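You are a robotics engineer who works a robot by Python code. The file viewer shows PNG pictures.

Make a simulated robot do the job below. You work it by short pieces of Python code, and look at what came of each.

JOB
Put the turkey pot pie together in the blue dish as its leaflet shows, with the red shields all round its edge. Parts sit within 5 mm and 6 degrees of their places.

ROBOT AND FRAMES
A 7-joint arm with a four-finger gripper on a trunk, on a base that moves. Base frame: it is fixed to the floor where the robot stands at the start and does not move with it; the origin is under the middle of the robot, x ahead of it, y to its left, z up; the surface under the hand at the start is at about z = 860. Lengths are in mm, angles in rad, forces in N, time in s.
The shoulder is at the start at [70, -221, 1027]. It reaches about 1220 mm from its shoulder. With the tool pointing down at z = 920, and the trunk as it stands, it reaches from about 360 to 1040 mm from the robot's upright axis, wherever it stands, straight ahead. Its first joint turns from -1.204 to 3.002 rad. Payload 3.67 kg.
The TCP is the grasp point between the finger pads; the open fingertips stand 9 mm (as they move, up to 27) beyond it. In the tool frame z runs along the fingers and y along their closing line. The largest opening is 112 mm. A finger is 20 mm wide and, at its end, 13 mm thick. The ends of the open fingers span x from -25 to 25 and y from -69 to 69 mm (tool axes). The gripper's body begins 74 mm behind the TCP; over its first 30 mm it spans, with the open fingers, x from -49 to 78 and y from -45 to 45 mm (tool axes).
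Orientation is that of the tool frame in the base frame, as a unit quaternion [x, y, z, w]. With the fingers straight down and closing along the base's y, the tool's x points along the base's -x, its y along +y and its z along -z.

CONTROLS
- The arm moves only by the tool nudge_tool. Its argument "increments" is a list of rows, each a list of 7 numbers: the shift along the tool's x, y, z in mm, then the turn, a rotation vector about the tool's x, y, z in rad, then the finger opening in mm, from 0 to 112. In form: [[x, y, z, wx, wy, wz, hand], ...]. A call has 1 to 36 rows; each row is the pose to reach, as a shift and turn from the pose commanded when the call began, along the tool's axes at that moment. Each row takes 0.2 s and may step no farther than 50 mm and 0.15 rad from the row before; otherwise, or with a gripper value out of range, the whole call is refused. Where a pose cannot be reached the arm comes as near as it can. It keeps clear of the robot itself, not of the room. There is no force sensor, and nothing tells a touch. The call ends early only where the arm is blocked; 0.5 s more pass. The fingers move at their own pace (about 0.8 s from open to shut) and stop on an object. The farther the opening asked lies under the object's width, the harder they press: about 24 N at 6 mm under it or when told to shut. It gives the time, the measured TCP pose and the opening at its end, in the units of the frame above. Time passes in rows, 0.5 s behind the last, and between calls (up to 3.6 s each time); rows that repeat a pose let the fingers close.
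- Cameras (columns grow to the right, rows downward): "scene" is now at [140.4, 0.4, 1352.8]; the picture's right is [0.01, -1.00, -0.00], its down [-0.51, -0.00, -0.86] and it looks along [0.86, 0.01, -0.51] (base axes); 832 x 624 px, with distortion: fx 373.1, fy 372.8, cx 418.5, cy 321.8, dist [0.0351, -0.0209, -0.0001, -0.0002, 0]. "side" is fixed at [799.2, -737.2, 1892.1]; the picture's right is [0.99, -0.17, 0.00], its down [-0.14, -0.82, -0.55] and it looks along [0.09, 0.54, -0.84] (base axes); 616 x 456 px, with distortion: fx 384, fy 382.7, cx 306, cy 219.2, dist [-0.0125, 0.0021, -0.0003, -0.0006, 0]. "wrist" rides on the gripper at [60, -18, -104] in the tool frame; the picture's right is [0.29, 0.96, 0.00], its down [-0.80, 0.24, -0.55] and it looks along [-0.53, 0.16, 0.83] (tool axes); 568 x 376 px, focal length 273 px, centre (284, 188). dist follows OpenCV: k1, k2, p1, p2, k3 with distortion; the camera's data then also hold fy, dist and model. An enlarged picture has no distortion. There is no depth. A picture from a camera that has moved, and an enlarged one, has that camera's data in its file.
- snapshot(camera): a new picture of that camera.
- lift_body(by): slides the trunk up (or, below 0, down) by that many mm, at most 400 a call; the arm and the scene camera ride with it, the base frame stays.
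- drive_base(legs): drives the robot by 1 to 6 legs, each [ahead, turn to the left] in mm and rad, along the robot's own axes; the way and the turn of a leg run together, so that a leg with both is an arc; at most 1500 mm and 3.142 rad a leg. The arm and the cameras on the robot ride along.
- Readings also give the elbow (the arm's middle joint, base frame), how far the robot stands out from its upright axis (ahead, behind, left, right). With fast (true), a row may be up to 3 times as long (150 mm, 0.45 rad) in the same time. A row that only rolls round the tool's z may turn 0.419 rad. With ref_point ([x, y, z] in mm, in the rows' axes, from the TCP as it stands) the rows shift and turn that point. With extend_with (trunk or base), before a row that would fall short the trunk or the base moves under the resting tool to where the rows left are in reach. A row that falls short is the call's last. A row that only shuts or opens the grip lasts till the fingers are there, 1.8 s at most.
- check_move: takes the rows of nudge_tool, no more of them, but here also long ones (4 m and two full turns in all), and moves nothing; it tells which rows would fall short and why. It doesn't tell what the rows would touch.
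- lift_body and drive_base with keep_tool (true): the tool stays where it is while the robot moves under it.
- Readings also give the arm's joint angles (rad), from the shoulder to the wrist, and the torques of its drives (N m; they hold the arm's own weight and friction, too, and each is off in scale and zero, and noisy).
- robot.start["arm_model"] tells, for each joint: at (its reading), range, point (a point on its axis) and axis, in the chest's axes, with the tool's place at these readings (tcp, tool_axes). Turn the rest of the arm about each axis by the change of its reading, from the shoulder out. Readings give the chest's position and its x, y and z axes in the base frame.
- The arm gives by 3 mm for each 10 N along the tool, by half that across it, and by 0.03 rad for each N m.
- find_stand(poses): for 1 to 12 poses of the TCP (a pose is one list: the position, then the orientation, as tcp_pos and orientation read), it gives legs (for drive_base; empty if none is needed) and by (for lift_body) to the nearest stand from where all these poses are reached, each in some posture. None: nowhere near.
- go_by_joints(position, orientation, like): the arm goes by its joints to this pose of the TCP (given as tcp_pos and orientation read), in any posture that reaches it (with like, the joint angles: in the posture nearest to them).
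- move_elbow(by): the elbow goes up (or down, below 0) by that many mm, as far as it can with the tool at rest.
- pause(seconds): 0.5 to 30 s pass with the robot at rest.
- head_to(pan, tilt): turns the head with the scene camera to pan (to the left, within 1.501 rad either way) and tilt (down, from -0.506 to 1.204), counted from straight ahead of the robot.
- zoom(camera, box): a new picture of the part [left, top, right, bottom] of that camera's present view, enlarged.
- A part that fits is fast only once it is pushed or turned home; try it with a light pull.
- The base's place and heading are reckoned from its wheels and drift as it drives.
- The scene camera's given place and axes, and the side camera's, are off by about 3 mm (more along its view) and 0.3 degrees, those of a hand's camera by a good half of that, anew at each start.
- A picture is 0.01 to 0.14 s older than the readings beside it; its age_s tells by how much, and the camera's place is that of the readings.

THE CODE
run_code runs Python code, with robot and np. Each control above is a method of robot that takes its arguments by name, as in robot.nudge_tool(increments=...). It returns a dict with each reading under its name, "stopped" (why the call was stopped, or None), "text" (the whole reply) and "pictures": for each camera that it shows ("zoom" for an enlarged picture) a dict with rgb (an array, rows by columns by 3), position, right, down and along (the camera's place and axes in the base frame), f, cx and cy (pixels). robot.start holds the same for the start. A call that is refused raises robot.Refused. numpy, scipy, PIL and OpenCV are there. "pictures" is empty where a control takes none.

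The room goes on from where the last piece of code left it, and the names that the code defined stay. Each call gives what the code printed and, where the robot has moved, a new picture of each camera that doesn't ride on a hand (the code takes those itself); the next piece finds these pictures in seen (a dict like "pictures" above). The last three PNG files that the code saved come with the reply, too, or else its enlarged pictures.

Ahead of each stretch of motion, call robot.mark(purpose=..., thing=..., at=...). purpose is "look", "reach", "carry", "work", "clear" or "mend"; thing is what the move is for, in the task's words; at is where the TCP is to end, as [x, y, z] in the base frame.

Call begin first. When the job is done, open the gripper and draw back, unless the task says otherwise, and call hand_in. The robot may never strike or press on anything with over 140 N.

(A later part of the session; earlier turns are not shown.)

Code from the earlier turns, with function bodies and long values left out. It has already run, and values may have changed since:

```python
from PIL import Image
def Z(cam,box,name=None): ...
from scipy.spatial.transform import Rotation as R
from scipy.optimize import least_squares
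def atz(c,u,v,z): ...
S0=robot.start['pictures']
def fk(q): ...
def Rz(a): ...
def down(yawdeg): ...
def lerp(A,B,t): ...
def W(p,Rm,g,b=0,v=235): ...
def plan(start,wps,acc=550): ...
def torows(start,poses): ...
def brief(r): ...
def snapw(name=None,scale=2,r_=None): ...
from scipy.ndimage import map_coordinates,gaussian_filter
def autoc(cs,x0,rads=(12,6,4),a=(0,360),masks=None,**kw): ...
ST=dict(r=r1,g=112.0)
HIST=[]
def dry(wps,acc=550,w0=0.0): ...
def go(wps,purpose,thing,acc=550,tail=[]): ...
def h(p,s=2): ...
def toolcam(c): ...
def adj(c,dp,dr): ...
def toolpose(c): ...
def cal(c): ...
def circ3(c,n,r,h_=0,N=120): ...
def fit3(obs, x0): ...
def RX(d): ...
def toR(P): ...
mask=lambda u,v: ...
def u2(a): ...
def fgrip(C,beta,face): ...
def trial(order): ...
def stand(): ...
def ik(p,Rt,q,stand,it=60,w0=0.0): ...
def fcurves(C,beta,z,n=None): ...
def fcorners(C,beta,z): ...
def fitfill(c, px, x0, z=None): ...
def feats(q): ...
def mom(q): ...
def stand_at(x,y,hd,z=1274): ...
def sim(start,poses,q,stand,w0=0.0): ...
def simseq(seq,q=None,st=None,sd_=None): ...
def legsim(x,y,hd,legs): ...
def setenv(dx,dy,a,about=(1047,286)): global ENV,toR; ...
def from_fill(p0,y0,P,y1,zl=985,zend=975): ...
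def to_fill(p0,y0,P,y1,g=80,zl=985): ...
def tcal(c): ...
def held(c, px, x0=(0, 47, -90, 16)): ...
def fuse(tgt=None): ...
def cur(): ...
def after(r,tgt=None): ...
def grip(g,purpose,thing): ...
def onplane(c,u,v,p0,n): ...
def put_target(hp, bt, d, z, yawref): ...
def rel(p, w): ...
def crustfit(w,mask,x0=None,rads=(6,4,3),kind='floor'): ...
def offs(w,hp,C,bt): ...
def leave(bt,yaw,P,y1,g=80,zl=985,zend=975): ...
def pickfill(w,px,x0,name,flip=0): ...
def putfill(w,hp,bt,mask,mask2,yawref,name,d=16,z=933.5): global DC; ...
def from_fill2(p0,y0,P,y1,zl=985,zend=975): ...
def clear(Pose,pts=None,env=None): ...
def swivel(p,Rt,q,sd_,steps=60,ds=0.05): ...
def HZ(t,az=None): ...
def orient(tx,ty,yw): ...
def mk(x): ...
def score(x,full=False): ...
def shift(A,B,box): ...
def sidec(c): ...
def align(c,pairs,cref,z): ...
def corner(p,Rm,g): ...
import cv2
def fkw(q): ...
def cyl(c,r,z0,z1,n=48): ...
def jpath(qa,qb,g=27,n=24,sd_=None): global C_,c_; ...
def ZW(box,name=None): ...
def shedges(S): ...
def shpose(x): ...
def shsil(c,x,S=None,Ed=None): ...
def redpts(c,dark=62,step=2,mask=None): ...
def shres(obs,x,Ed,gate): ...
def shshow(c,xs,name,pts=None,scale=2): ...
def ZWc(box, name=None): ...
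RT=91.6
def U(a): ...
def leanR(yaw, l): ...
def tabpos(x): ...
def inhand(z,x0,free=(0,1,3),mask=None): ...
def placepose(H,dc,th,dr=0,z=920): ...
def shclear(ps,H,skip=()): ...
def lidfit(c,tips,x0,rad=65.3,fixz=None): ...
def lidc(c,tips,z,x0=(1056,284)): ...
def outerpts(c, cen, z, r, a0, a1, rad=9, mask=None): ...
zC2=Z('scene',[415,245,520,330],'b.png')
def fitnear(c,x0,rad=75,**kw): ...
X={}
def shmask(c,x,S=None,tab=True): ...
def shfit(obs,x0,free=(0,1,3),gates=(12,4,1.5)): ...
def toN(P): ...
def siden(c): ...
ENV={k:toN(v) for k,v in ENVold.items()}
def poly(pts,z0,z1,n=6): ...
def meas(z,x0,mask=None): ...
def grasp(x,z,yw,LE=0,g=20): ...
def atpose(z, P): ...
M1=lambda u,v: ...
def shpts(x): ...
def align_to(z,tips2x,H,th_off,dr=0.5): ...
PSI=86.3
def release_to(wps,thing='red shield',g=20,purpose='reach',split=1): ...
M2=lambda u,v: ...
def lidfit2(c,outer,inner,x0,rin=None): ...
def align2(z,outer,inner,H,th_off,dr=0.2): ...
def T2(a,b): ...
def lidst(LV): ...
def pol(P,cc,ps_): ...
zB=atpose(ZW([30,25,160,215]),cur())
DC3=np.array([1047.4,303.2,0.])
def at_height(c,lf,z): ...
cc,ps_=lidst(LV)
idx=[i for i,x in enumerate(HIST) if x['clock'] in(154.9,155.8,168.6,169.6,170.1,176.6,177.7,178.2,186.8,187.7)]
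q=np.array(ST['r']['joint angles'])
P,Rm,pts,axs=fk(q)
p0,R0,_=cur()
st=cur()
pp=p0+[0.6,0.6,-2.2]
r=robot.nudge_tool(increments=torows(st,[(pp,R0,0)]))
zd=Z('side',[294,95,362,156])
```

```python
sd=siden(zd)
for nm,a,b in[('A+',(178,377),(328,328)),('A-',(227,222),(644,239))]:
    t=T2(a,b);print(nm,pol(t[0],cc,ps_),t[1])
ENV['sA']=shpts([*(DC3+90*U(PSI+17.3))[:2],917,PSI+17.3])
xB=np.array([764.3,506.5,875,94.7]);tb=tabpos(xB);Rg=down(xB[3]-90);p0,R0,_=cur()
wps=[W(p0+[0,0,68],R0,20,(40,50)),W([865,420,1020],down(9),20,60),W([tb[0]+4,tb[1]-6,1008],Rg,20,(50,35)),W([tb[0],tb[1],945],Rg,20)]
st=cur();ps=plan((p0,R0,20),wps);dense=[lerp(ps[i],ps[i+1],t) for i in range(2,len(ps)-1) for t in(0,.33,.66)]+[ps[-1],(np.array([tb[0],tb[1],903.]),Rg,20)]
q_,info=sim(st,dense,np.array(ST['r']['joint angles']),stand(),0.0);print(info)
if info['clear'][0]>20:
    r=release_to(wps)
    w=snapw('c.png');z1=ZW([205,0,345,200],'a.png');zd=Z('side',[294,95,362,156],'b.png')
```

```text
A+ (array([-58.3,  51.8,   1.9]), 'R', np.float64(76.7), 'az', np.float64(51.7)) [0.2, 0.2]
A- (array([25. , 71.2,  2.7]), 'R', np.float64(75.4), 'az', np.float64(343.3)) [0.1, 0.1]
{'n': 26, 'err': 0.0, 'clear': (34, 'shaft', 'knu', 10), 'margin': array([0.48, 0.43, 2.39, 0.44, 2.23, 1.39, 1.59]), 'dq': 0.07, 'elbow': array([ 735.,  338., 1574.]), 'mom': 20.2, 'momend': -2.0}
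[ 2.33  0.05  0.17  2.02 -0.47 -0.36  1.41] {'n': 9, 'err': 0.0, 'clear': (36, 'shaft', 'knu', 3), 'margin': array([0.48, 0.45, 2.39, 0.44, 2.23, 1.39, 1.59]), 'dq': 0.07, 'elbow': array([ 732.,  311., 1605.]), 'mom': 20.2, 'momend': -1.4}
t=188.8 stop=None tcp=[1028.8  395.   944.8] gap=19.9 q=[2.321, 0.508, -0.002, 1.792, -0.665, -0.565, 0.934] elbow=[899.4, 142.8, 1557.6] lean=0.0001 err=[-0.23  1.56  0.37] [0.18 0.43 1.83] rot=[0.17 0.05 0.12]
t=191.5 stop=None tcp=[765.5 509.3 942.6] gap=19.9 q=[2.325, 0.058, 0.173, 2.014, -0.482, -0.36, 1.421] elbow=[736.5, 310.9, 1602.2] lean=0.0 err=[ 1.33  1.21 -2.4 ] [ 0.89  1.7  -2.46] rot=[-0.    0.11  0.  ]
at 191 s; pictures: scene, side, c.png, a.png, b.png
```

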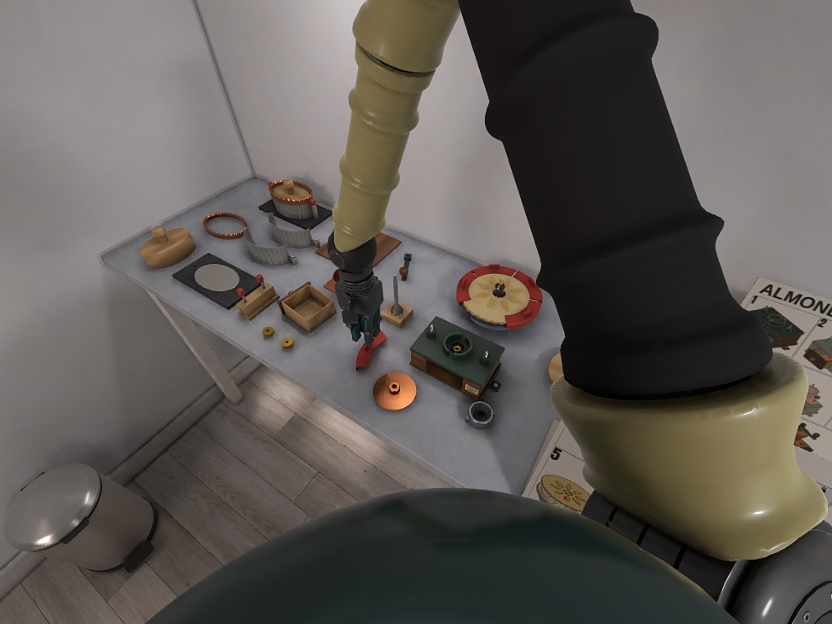

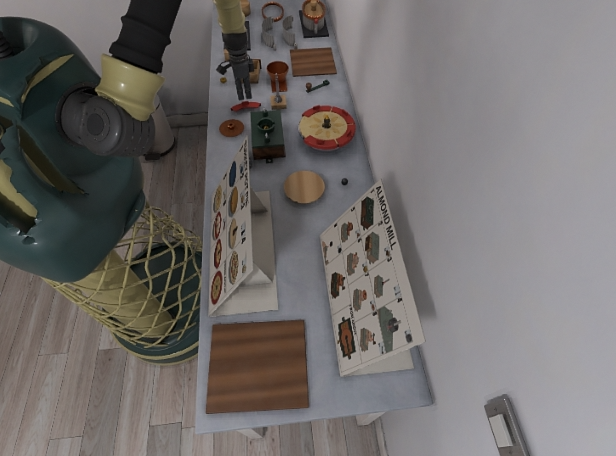

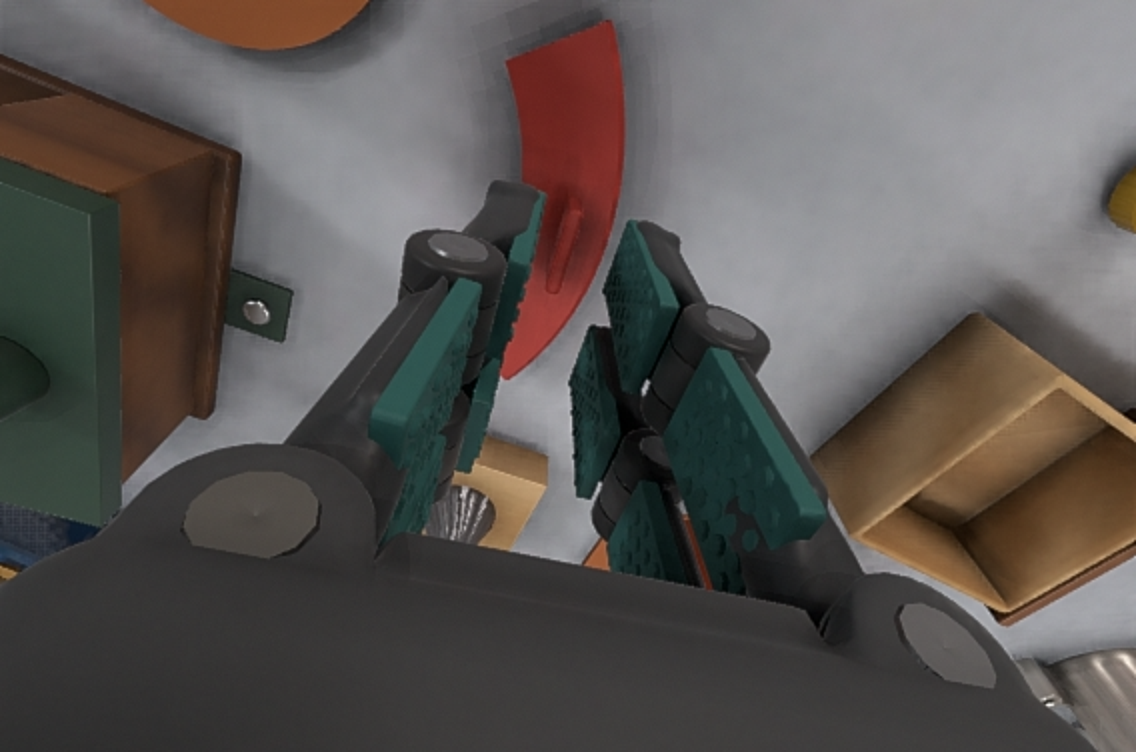

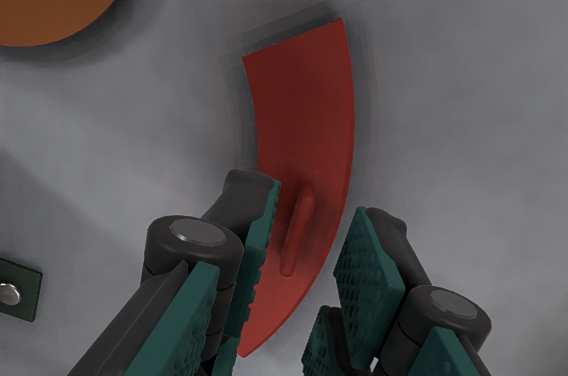

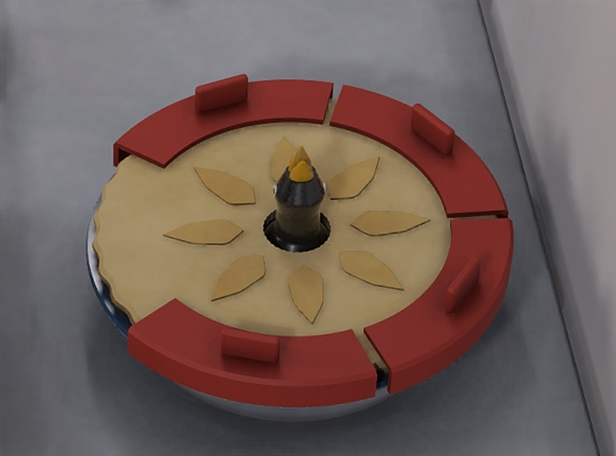

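```python
zz=atpose(z1,cur());a,b=meas(zz,xB,mask=lambda u,v:u>130 and not(u<285 and 165<v<348))
if a[1]<0.35 and abs(b[0][2]-875)<3:
    xB=b[0].copy();xB[:3]=(a[0][:3]+b[0][:3])/2
    r=grasp(xB,zz,xB[3]-90,LE=0,g=20);w=snapw('c.png');z1=ZW([200,0,360,160],'a.png')
    zz=atpose(z1,cur());x0=xB.copy()
    fB,HB=inhand(zz,x0,mask=M2);print(fB,HB[0]+HB[1]@[RT,0,0],np.degrees(R.from_matrix(HB[1]).as_euler('zyx')))
    f2,H2=inhand(zz,fB[0],free=(0,1,2,3),mask=M2);print(f2,H2[0]+H2[1]@[RT,0,0])
    pp,Rp=placepose(H2,DC3,PSI+89.0,0.6,z=917.2);print(pp)
    p0,R0,_=cur()
    wps=[W(p0+[0,-3,115],down(8),0,(50,50)),W([835,395,1030],down(45),0,60),W(pp+[-5,4,100],Rp,0,(55,45)),W(pp+[0,0,20],Rp,0,v=140)]
    q_,s_,o_=simseq([('carry',wps)]);ps=plan(cur(),wps)
    dense=[lerp(ps[i],ps[i+1],t) for i in range(len(ps)-1) for t in(0,.25,.5,.75)]+[ps[-1]]
    print(shclear(dense,H2,skip=('table','pie','sC','sD','sE','sA')))
```

```text
(array([763.6 , 507.06, 875.  ,  94.95]), 0.11, 488, 488) (array([763.6 , 507.09, 874.88,  94.97]), 0.11, 488, 488)
grasp at [763.46 508.67 903.44]
t=193.2 stop=None tcp=[762.2 506.3 902.6] gap=5.0 q=[2.255, 0.028, 0.152, 1.998, -0.476, -0.295, 1.422] elbow=[735.5, 337.6, 1574.6] lean=0.0002 err=[-1.26 -2.37 -0.84] [-0.09 -1.48 -0.66] rot=[-0.    0.11 -0.27]
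(array([763.78, 505.4 , 874.94,  94.82]), 0.06, 246, 246) [-0.62 -0.44 28.  ] [-90.03   0.04 179.98]
(array([763.78, 505.4 , 874.94,  94.82]), 0.06, 246, 246) [-0.62 -0.44 28.  ]
[955.01 310.18 945.2 ]
carry [ 2.5   0.73  0.02  2.07 -1.16 -0.64  0.08] n 16 err 0.0 (23, 'pie', 'fing', 15) mar 0.34 1 dq 0.16 [ 921.   13. 1563.] mom 27.4 27.3
[('mill', (28, 29)), ('shaft', (44, 17)), ('hopper', (97, 5)), ('stand', (138, 60))]
at 193 s; pictures: scene, side, c.png, a.png
```

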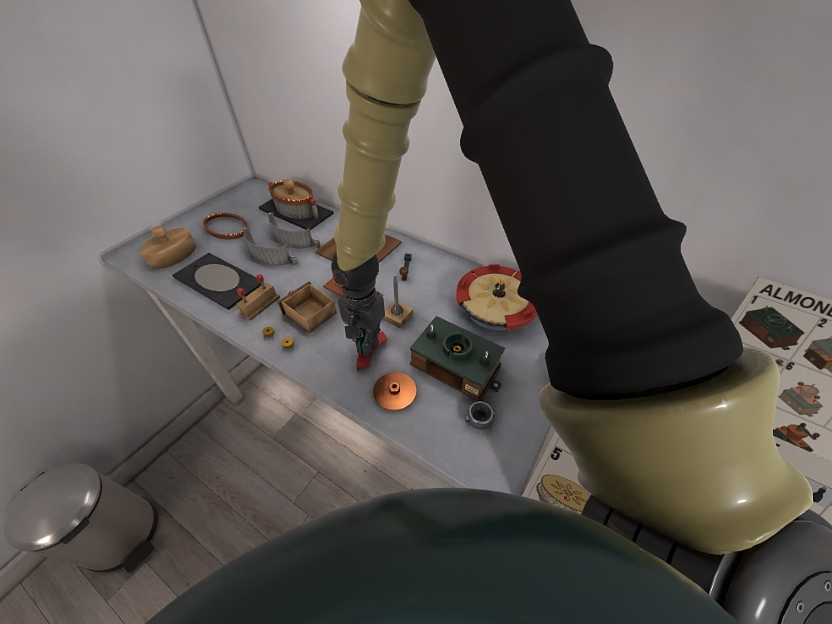

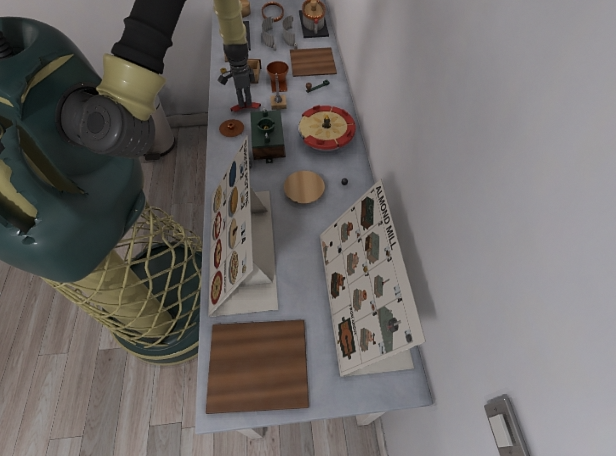

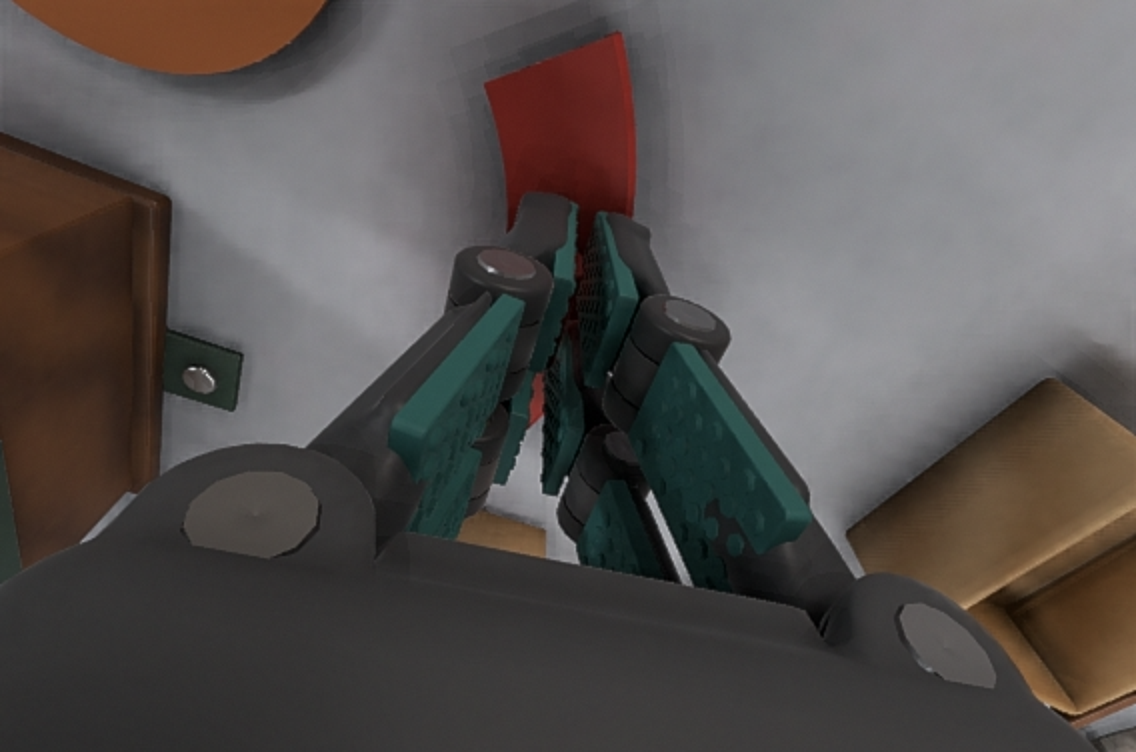

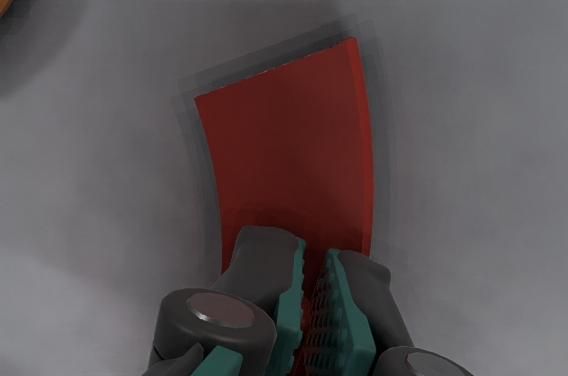

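```python
HB=H2
r=go(wps,'carry','red shield')
w=snapw();zl=ZW([0,0,328,240]);Image.fromarray(zl['rgb']).resize((1136,752),Image.BICUBIC).save('a.png');zs=Z('scene',[450,245,560,335],'b.png');zd=Z('side',[294,95,362,156]);Image.fromarray(zd['rgb']).resize((1232,912),Image.BICUBIC).save('c.png')
```

```text
t=197.0 stop=None tcp=[955.  309.7 964.4] gap=5.0 q=[2.501, 0.723, 0.014, 2.079, -1.155, -0.627, 0.08] elbow=[920.5, 13.9, 1564.2] lean=0.0005 err=[-0.01 -0.48 -0.8 ] [-0.94  0.5  -1.25] rot=[ 0.28 -0.07  0.05]
at 197 s; pictures: scene, side, a.png, b.png, c.png
```

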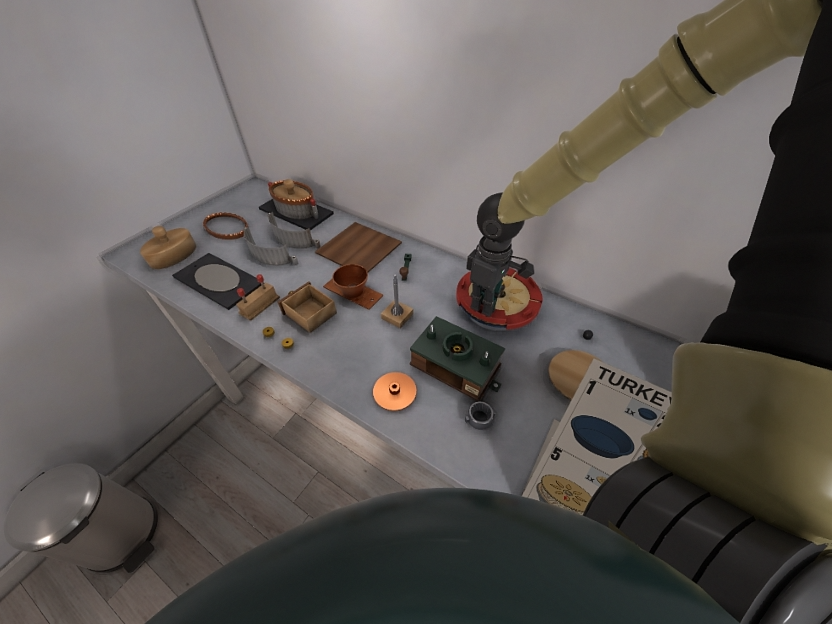

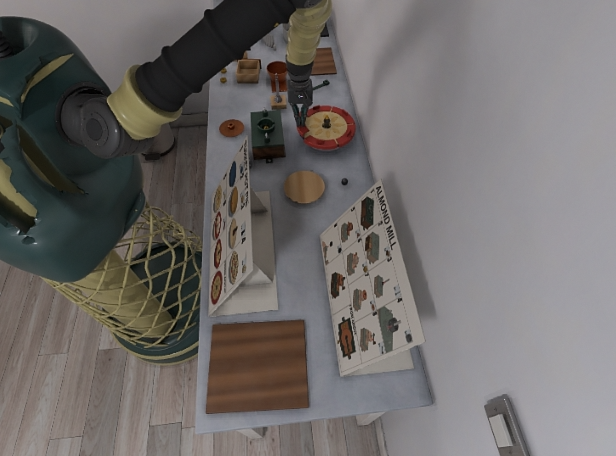

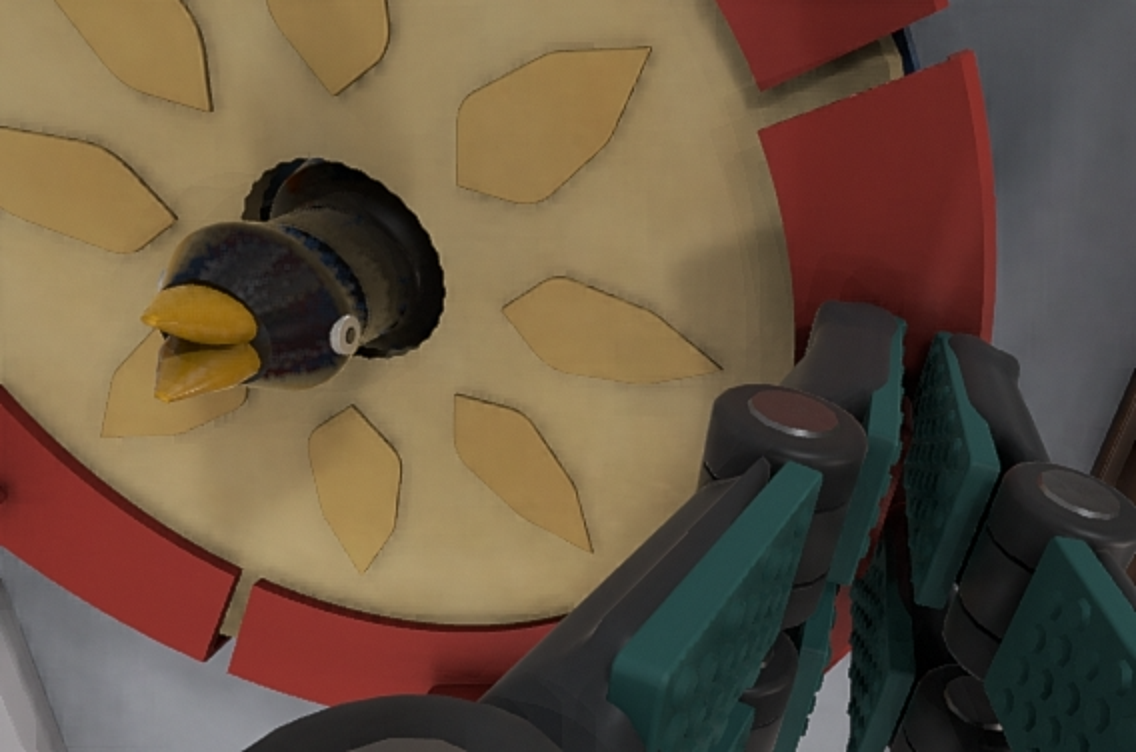

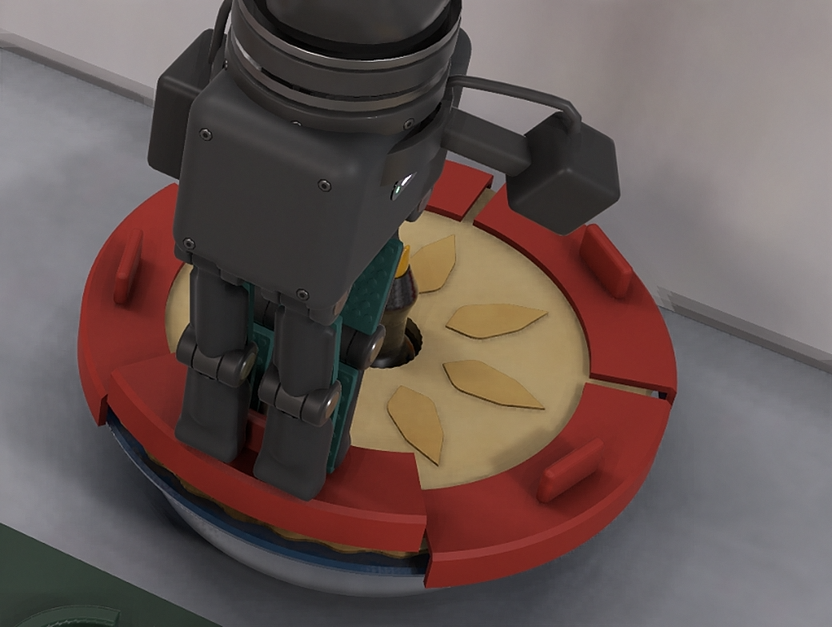

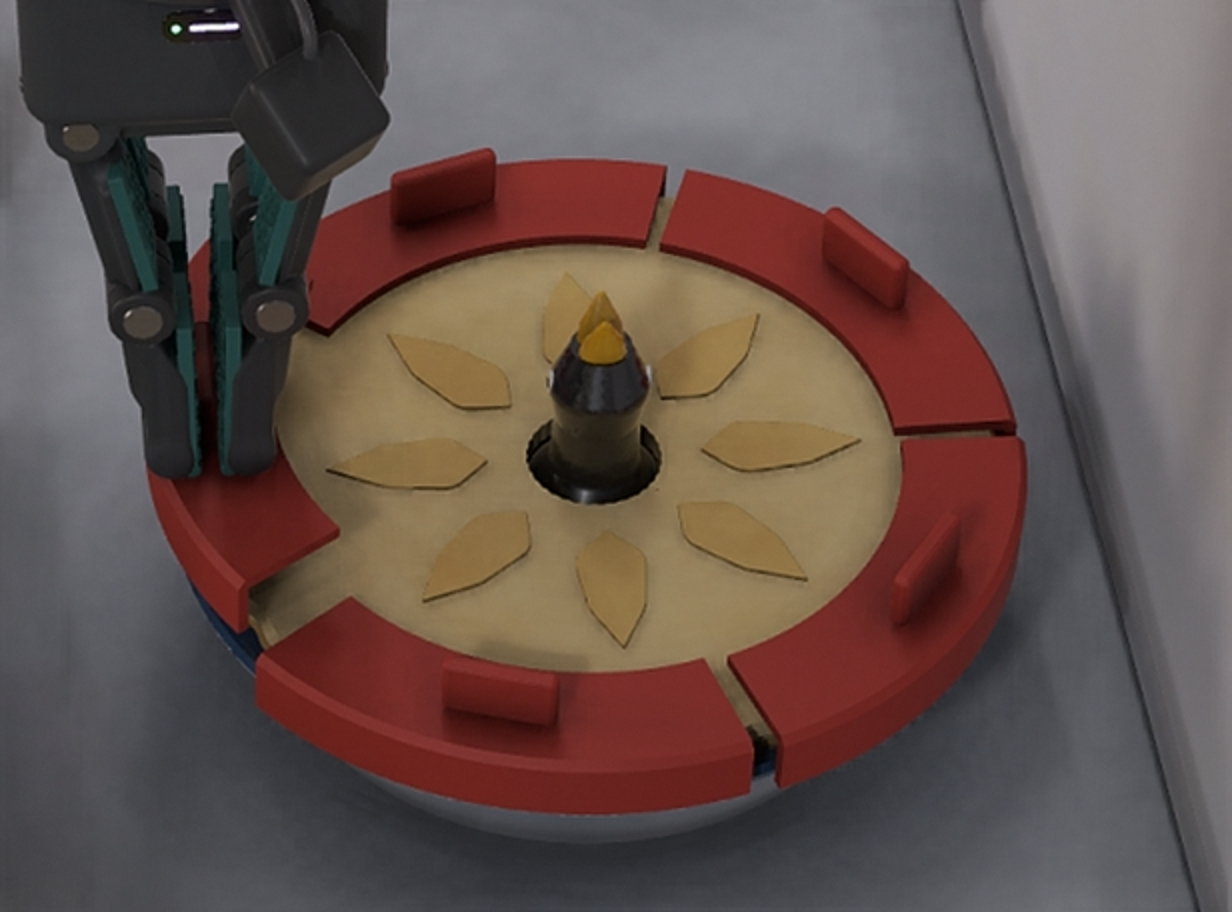

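```python
out_=[(652,46),(722,369),(593,552),(362,574),(101,437)];in_=[(502,310),(456,394),(353,404),(457,184),(336,96),(212,111),(177,218)]
pp,Rp,lf=align2(zl,out_,in_,HB,89.0,dr=0.6)
p,Rm,_=cur();c_w=cal(atpose(zl,cur()));l2=at_height(c_w,lf,915.3);print('lid at 915.3',l2)
for sg in(1,-1):
    P=p+Rm@(HB[0]+HB[1]@(76*U(sg*34.75)));print('wrist corner-lid',pol(P,lf[:3],lf[3]),pol(P,l2,lf[3]))
print('D- by wrist',pol(atz(c_w,761/2-.25,90/2-.25,917),l2,lf[3]))
sd=siden(zd)
for nm,a,b in[('B+',(414,454),(339,530)),('D-',(415,491),(352,597))]:
    t=T2(a,b);print(nm,pol(t[0],cc,ps_),t[1])
print('leaf',T2((439,466),(424,601)),T2((548,311),(807,579)))
```

```text
lid (array([1049.06,  302.89,  917.3 ,   86.18,   26.07]), np.float64(0.98)) shield centre [1046.53  303.4   936.63] az 175.33 want 175.18 move [  0.79   0.38 -17.51]
lid at 915.3 [1050.17  303.61  915.3 ]
wrist corner-lid (array([-68.2, -37.7,  19.1]), 'R', np.float64(77.2), 'az', np.float64(123.4)) (array([-69.3, -38.4,  21.1]), 'R', np.float64(78.5), 'az', np.float64(123.5))
wrist corner-lid (array([-61.3,  48.6,  19.4]), 'R', np.float64(77.0), 'az', np.float64(55.0)) (array([-62.5,  47.9,  21.4]), 'R', np.float64(77.5), 'az', np.float64(56.0))
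D- by wrist (array([-66.9, -41.8,   1.7]), 'R', np.float64(78.1), 'az', np.float64(126.5))
B+ (array([-69.4, -39. ,  21.6]), 'R', np.float64(78.8), 'az', np.float64(123.8)) [0.4, 0.4]
D- (array([-66.6, -41.8,   2.2]), 'R', np.float64(77.9), 'az', np.float64(126.6)) [0.3, 0.3]
leaf (array([999.33, 256.49, 914.1 ]), [0.2, 0.2]) (array([1091.89,  249.71,  913.92]), [0.5, 0.5])
at 197 s; pictures: none, as the robot has not moved
```

```python
p0,R0,_=cur();pp=p0+[1.2,0.8,-19.9];Rp=R0
r=go([W(pp+[0,0,16],Rp,0,3,v=60),W(pp,Rp,0,v=40)],'carry','red shield');print(r['joint torques'],HIST[-2]['joint torques'])
w=snapw('c.png');zs=Z('scene',[450,245,560,335],'a.png');zd=Z('side',[294,95,362,156]);Image.fromarray(zd['rgb']).resize((1232,912),Image.BICUBIC).save('b.png')
```

```text
t=197.9 stop=None tcp=[957.  310.9 945.2] gap=5.0 q=[2.459, 0.712, 0.014, 2.066, -1.171, -0.592, 0.093] elbow=[924.3, 29.5, 1554.7] lean=0.0007 err=[ 1.11 -0.09  0.58] [ 1.69 -0.51  1.23] rot=[ 0.16 -0.07  0.02]
[40.42, -15.53, 6.16, -5.32, 0.02, 0.05, 0.02] [39.35, -16.16, 6.5, -5.73, 0.04, 0.05, 0.04]
at 198 s; pictures: scene, side, c.png, a.png, b.png
```

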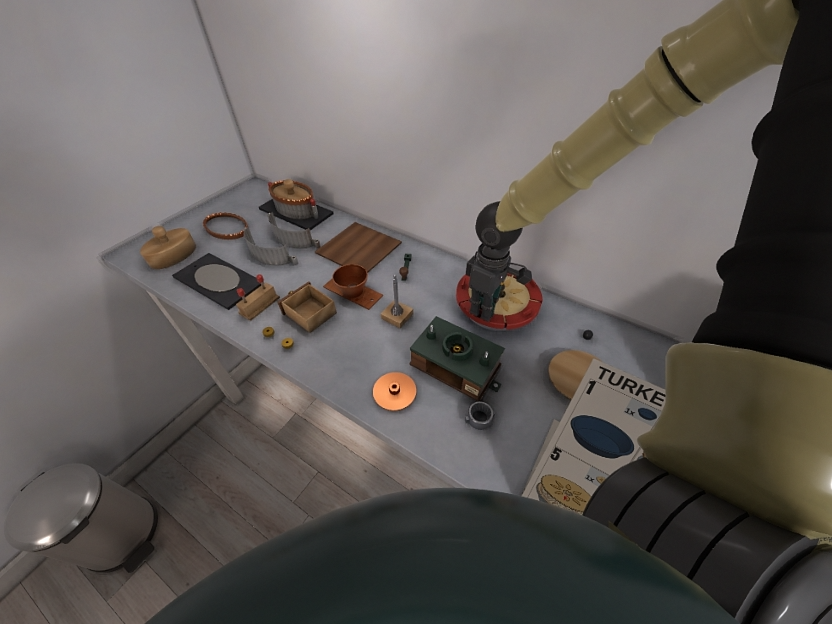

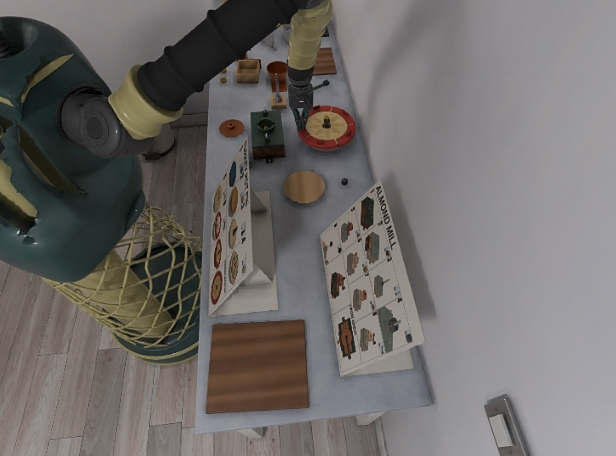

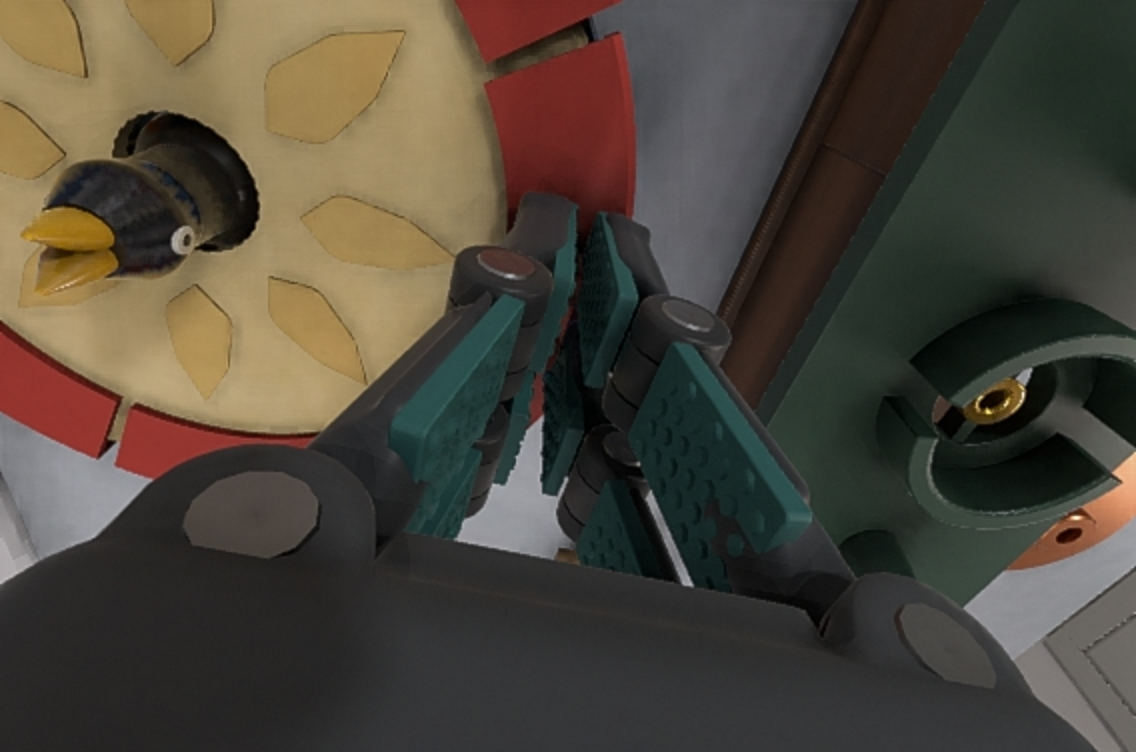

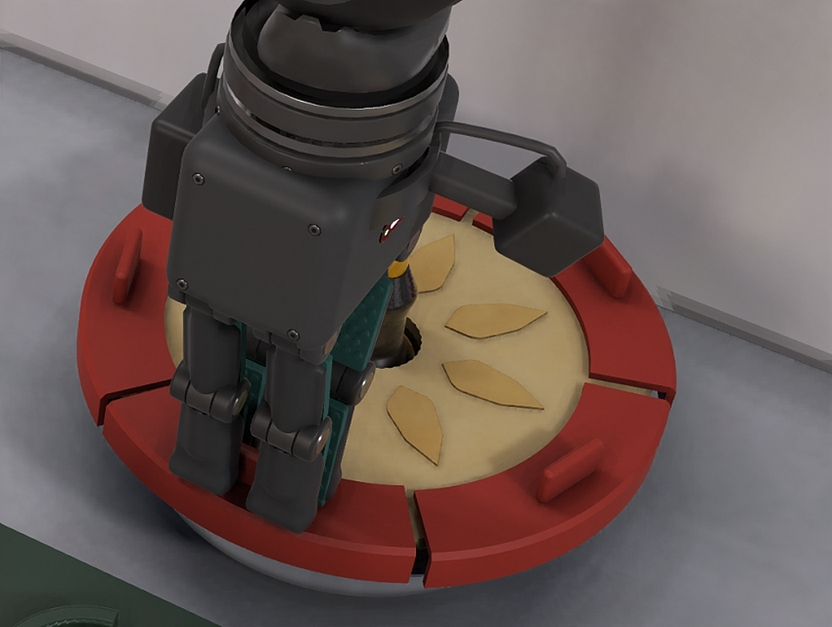

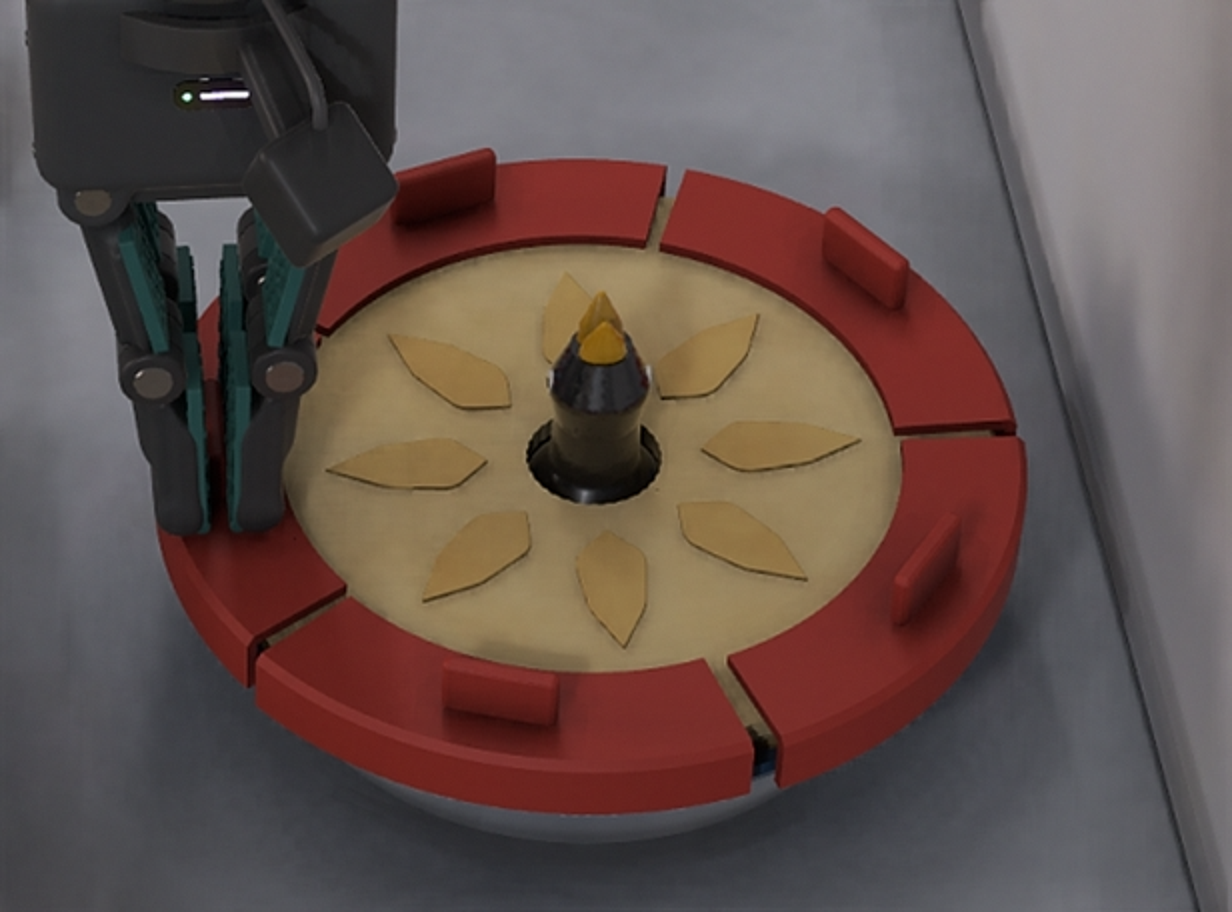

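```python
p0,R0,_=cur()
wps=[W(p0+[0,0,60],R0,20,35),W([945,215,1120],R0,70)]
r=release_to(wps,purpose='clear')
w=snapw('c.png');zs=Z('scene',[450,250,555,340],'a.png');zd=Z('side',[294,98,362,156]);Image.fromarray(zd['rgb']).resize((1232,912),Image.BICUBIC).save('b.png')
```

```text
[ 2.97  0.6  -0.29  2.22 -0.81 -0.72 -0.29] {'n': 5, 'err': 0.1, 'clear': (63, 'pie', 'fing', 0), 'margin': array([0.  , 1.  , 2.27, 0.29, 1.77, 1.17, 2.71]), 'dq': 0.13, 'elbow': array([ 798.,  -89., 1685.]), 'mom': 30.2, 'momend': 26.6}
t=198.5 stop=None tcp=[957.1 310.9 945.5] gap=19.6 q=[2.459, 0.712, 0.014, 2.065, -1.169, -0.593, 0.091] elbow=[923.4, 29.0, 1556.8] lean=0.0004 err=[0.27 0.11 0.28] [ 0.81 -0.35  0.91] rot=[0.04 0.09 0.04]
t=201.1 stop=None tcp=[ 944.6  216.3 1120.7] gap=69.7 q=[2.958, 0.572, -0.297, 2.22, -0.787, -0.702, -0.309] elbow=[793.6, -80.1, 1690.2] lean=0.001 err=[-0.4  1.3  0.7] [ 0.37  1.78 -0.73] rot=[-0.2   0.02 -0.12]
at 201 s; pictures: scene, side, c.png, a.png, b.png
```

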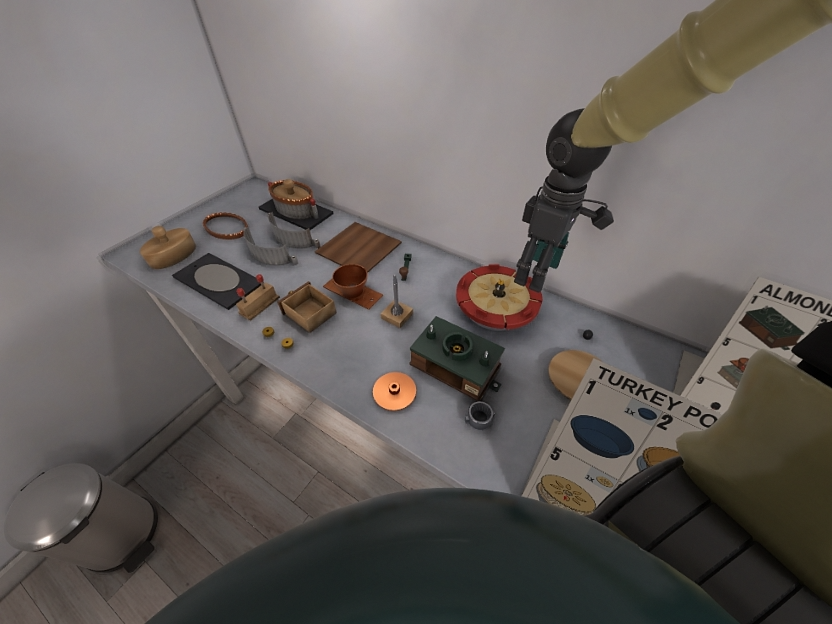

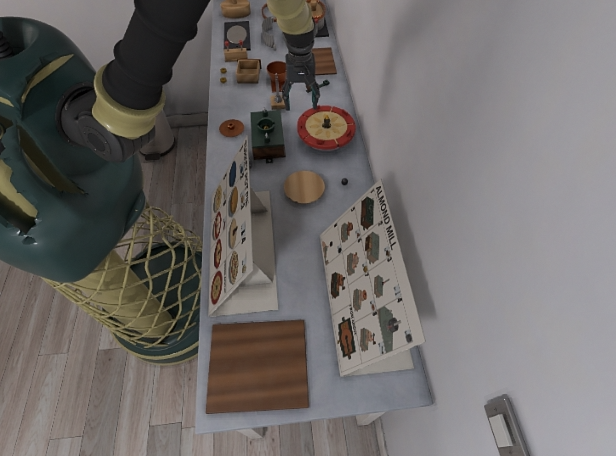

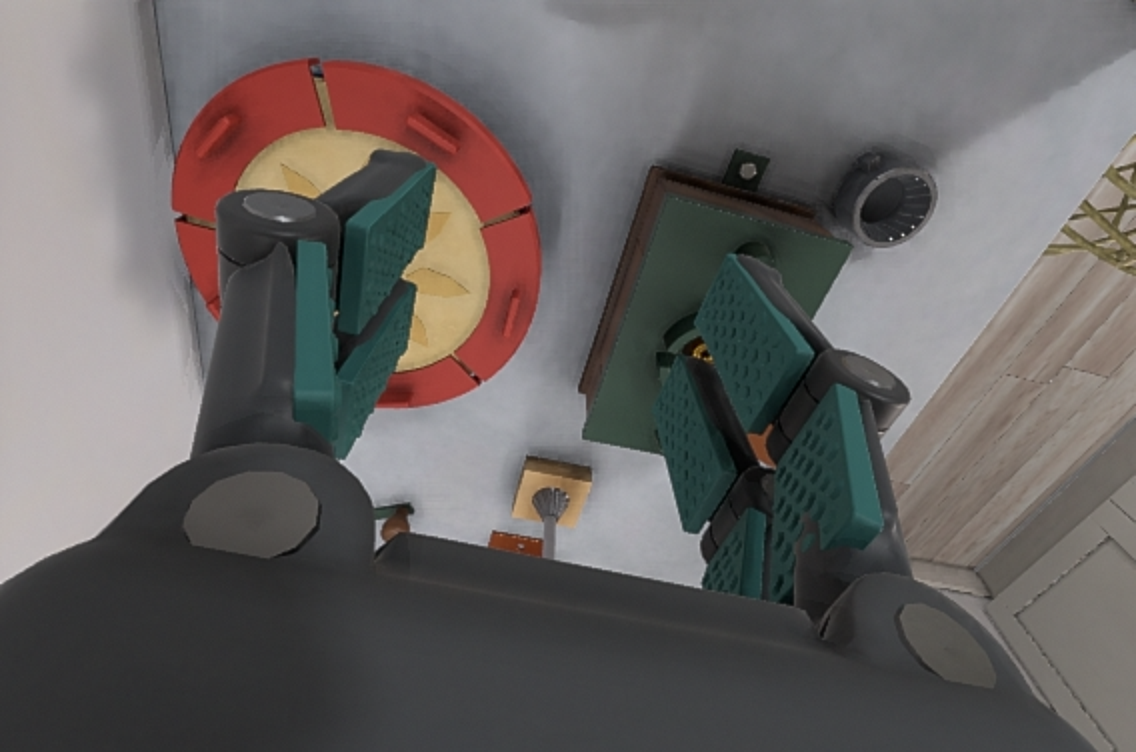

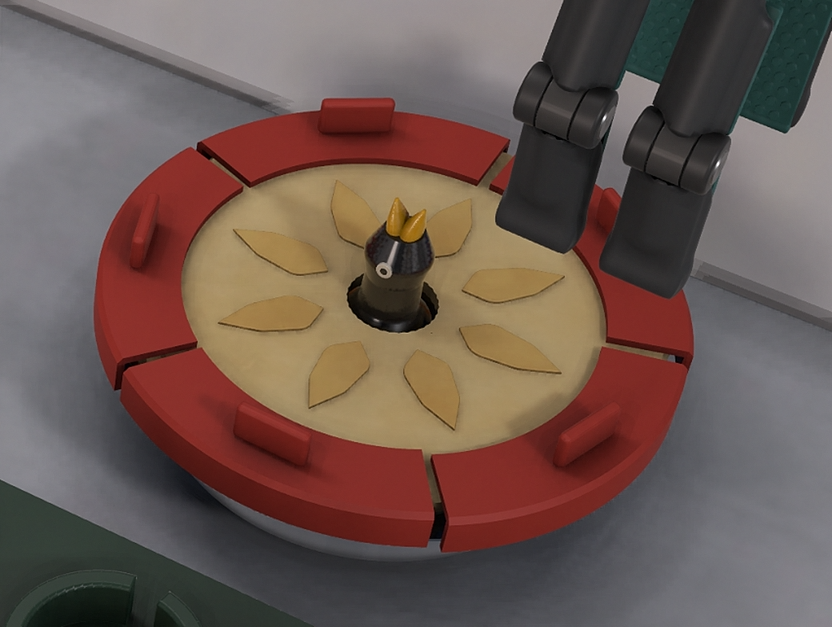

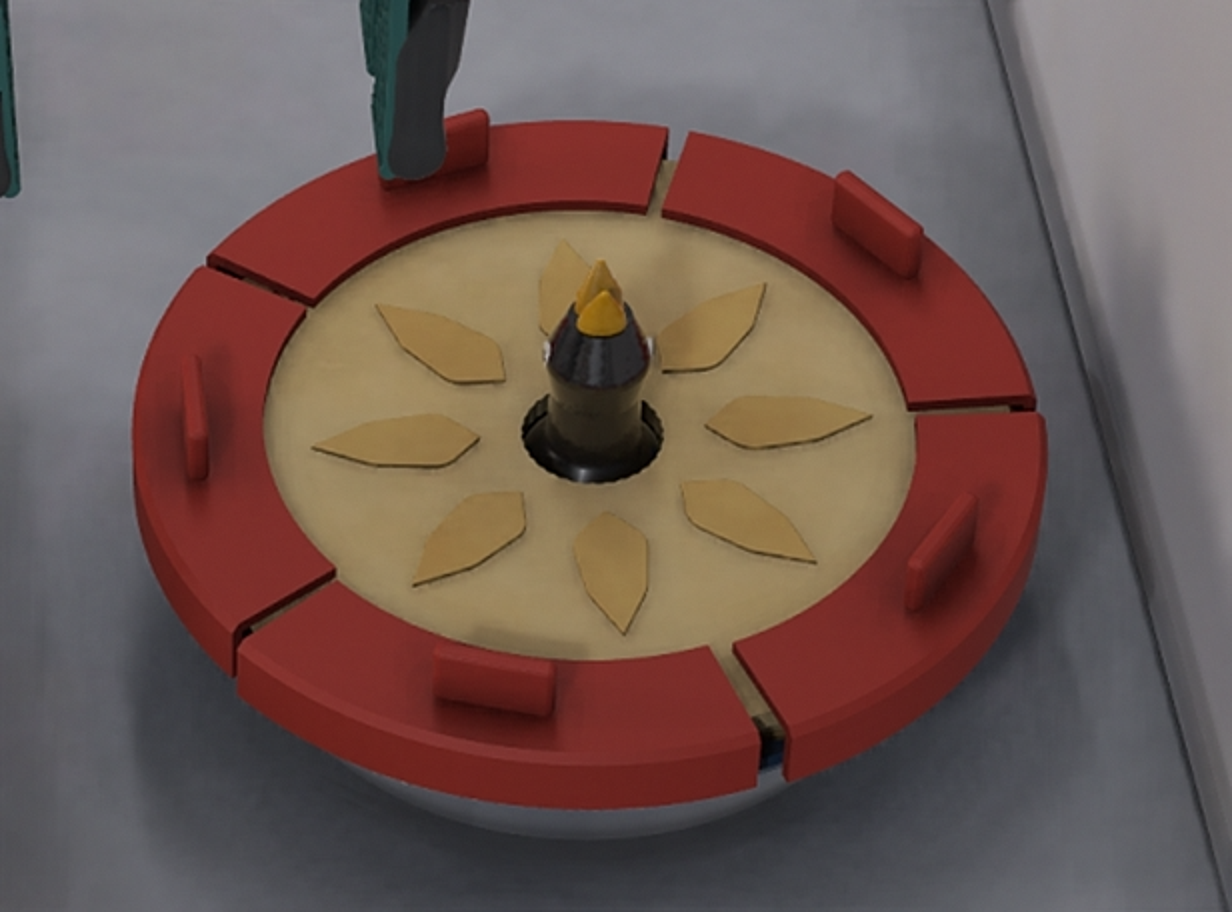

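```python
sd=siden(zd)
LV=[((233,229),(565,240)),((337,179),(767,283)),((472,198),(873,417)),((565,276),(817,563)),((561,373),(624,635)),((455,430),(413,586)),((309,408),(311,448)),((218,323),(375,304))]
cc,ps_=lidst(LV)
for nm,a,b,nom in[('A-',(243,187),(647,207),343.25),('A+',(197,342),(313,300),52.75),('B-',(201,348),(307,310),55.25),('B+',(422,450),(335,569),124.75),('D-',(432,455),(338,580),127.25),('D+',(602,347),(709,645),196.75),('E-',(607,337),(734,644),199.25),('E+',(491,184),(916,418),268.75),('C-',(478,181),(908,402),271.25),('C+',(249,180),(663,210),340.75)]:
    t=T2(a,b);d=Rz(np.radians(PSI-ps_))@(t[0]-cc);want=np.array([-1.8,0.9,0])+76*U(PSI+nom)
    print(nm,'off its place by',np.linalg.norm((d-want)[:2]).round(1),'height over leaves',d[2].round(1))
s1=robot.snapshot(camera='side')['pictures']['side']['rgb'];s0=S0['side']['rgb']
box=(190,0,450,456)
im=np.concatenate([s0[:,190:450],s1[:,190:450]],1);Image.fromarray(im).resize((1040,912),Image.BICUBIC).save('a.png')
g0=cv2.cvtColor(s0,cv2.COLOR_RGB2GRAY).astype(np.float32);g1=cv2.cvtColor(s1,cv2.COLOR_RGB2GRAY).astype(np.float32)
for nm,(l,t,r_,b) in dict(leafR=(204,262,245,318),leafL=(215,140,252,200),alm=(330,290,420,375),mill=(250,112,286,165),drawer=(232,56,262,84),pins=(222,40,250,60),mould=(258,20,280,52),stand=(282,168,328,206),board=(205,350,312,415)).items():
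    (dx,dy),q_=cv2.phaseCorrelate(g0[t:b,l:r_].copy(),g1[t:b,l:r_].copy(),cv2.createHanningWindow((r_-l,b-t),cv2.CV_32F));print(nm,round(dx,2),round(dy,2),round(q_,2))
```

```text
lid [1049.29  299.75  913.64] 85.51 [65.9 65.9 65.7 65.6 65.4 65.8 65.9 65.9] [913.3 913.8 913.6 913.3 913.3 913.7 914.  914.3]
A- off its place by 1.0 height over leaves 1.9
A+ off its place by 0.8 height over leaves 2.6
B- off its place by 1.2 height over leaves 2.1
B+ off its place by 0.6 height over leaves 2.5
D- off its place by 1.4 height over leaves 2.3
D+ off its place by 1.9 height over leaves 1.6
E- off its place by 1.3 height over leaves 1.2
E+ off its place by 2.5 height over leaves 1.5
C- off its place by 0.8 height over leaves 1.9
C+ off its place by 1.8 height over leaves 1.9
leafR 0.52 -0.02 1.0
leafL -0.04 -0.05 0.96
alm 0.01 -0.03 1.0
mill -0.21 -0.15 0.89
drawer 0.09 -0.21 0.87
pins -0.0 0.07 1.0
mould -0.35 0.45 0.8
stand 21.31 8.26 0.14
board -12.77 -10.69 0.06
at 201 s; pictures: a.png
```

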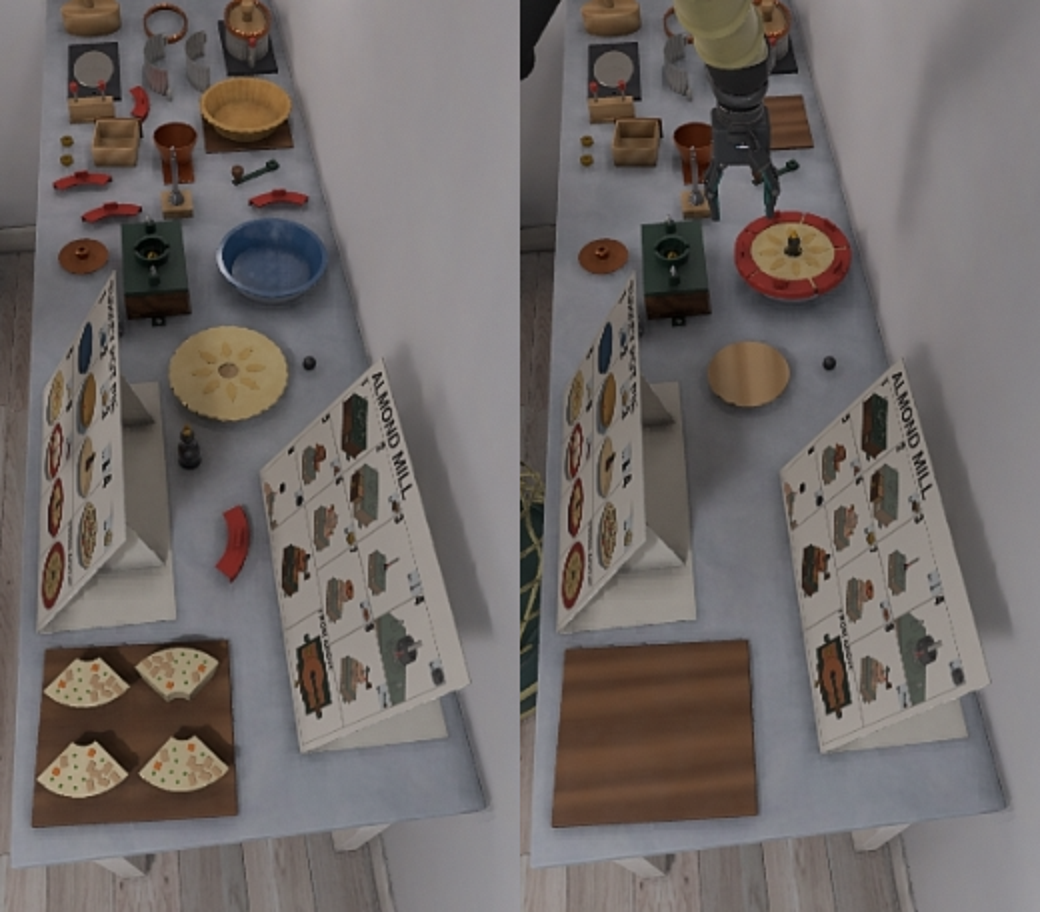

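```python
from scipy.ndimage import shift as ndshift
def match(l,t,r_,b):
    A=gaussian_filter(g0,0.7)[t:b,l:r_];A=(A-A.mean())/A.std();G=gaussian_filter(g1,0.7);yy,xx=np.mgrid[t:b,l:r_].astype(float)
    def res(p):
        B=map_coordinates(G,[yy+p[1]-1,xx+p[0]-1],order=3);return ((B-B.mean())/B.std()-A).ravel()
    return (least_squares(res,[1,1],diff_step=0.05).x-1).round(2)
for nm,bx in dict(leafR=(208,262,244,316),leafL=(218,150,250,200),alm=(330,290,420,375),boardcorner=(202,400,222,418),board2=(295,398,314,414)).items():print(nm,match(*bx))
```

```text
leafR [0.01 0.02]
leafL [ 0.03 -0.03]
alm [ 0. -0.]
boardcorner [-0.02  0.25]
board2 [0.19 0.05]
at 201 s; pictures: none, as the robot has not moved
```

Request:
hand_in()

```text
Handed in.
```

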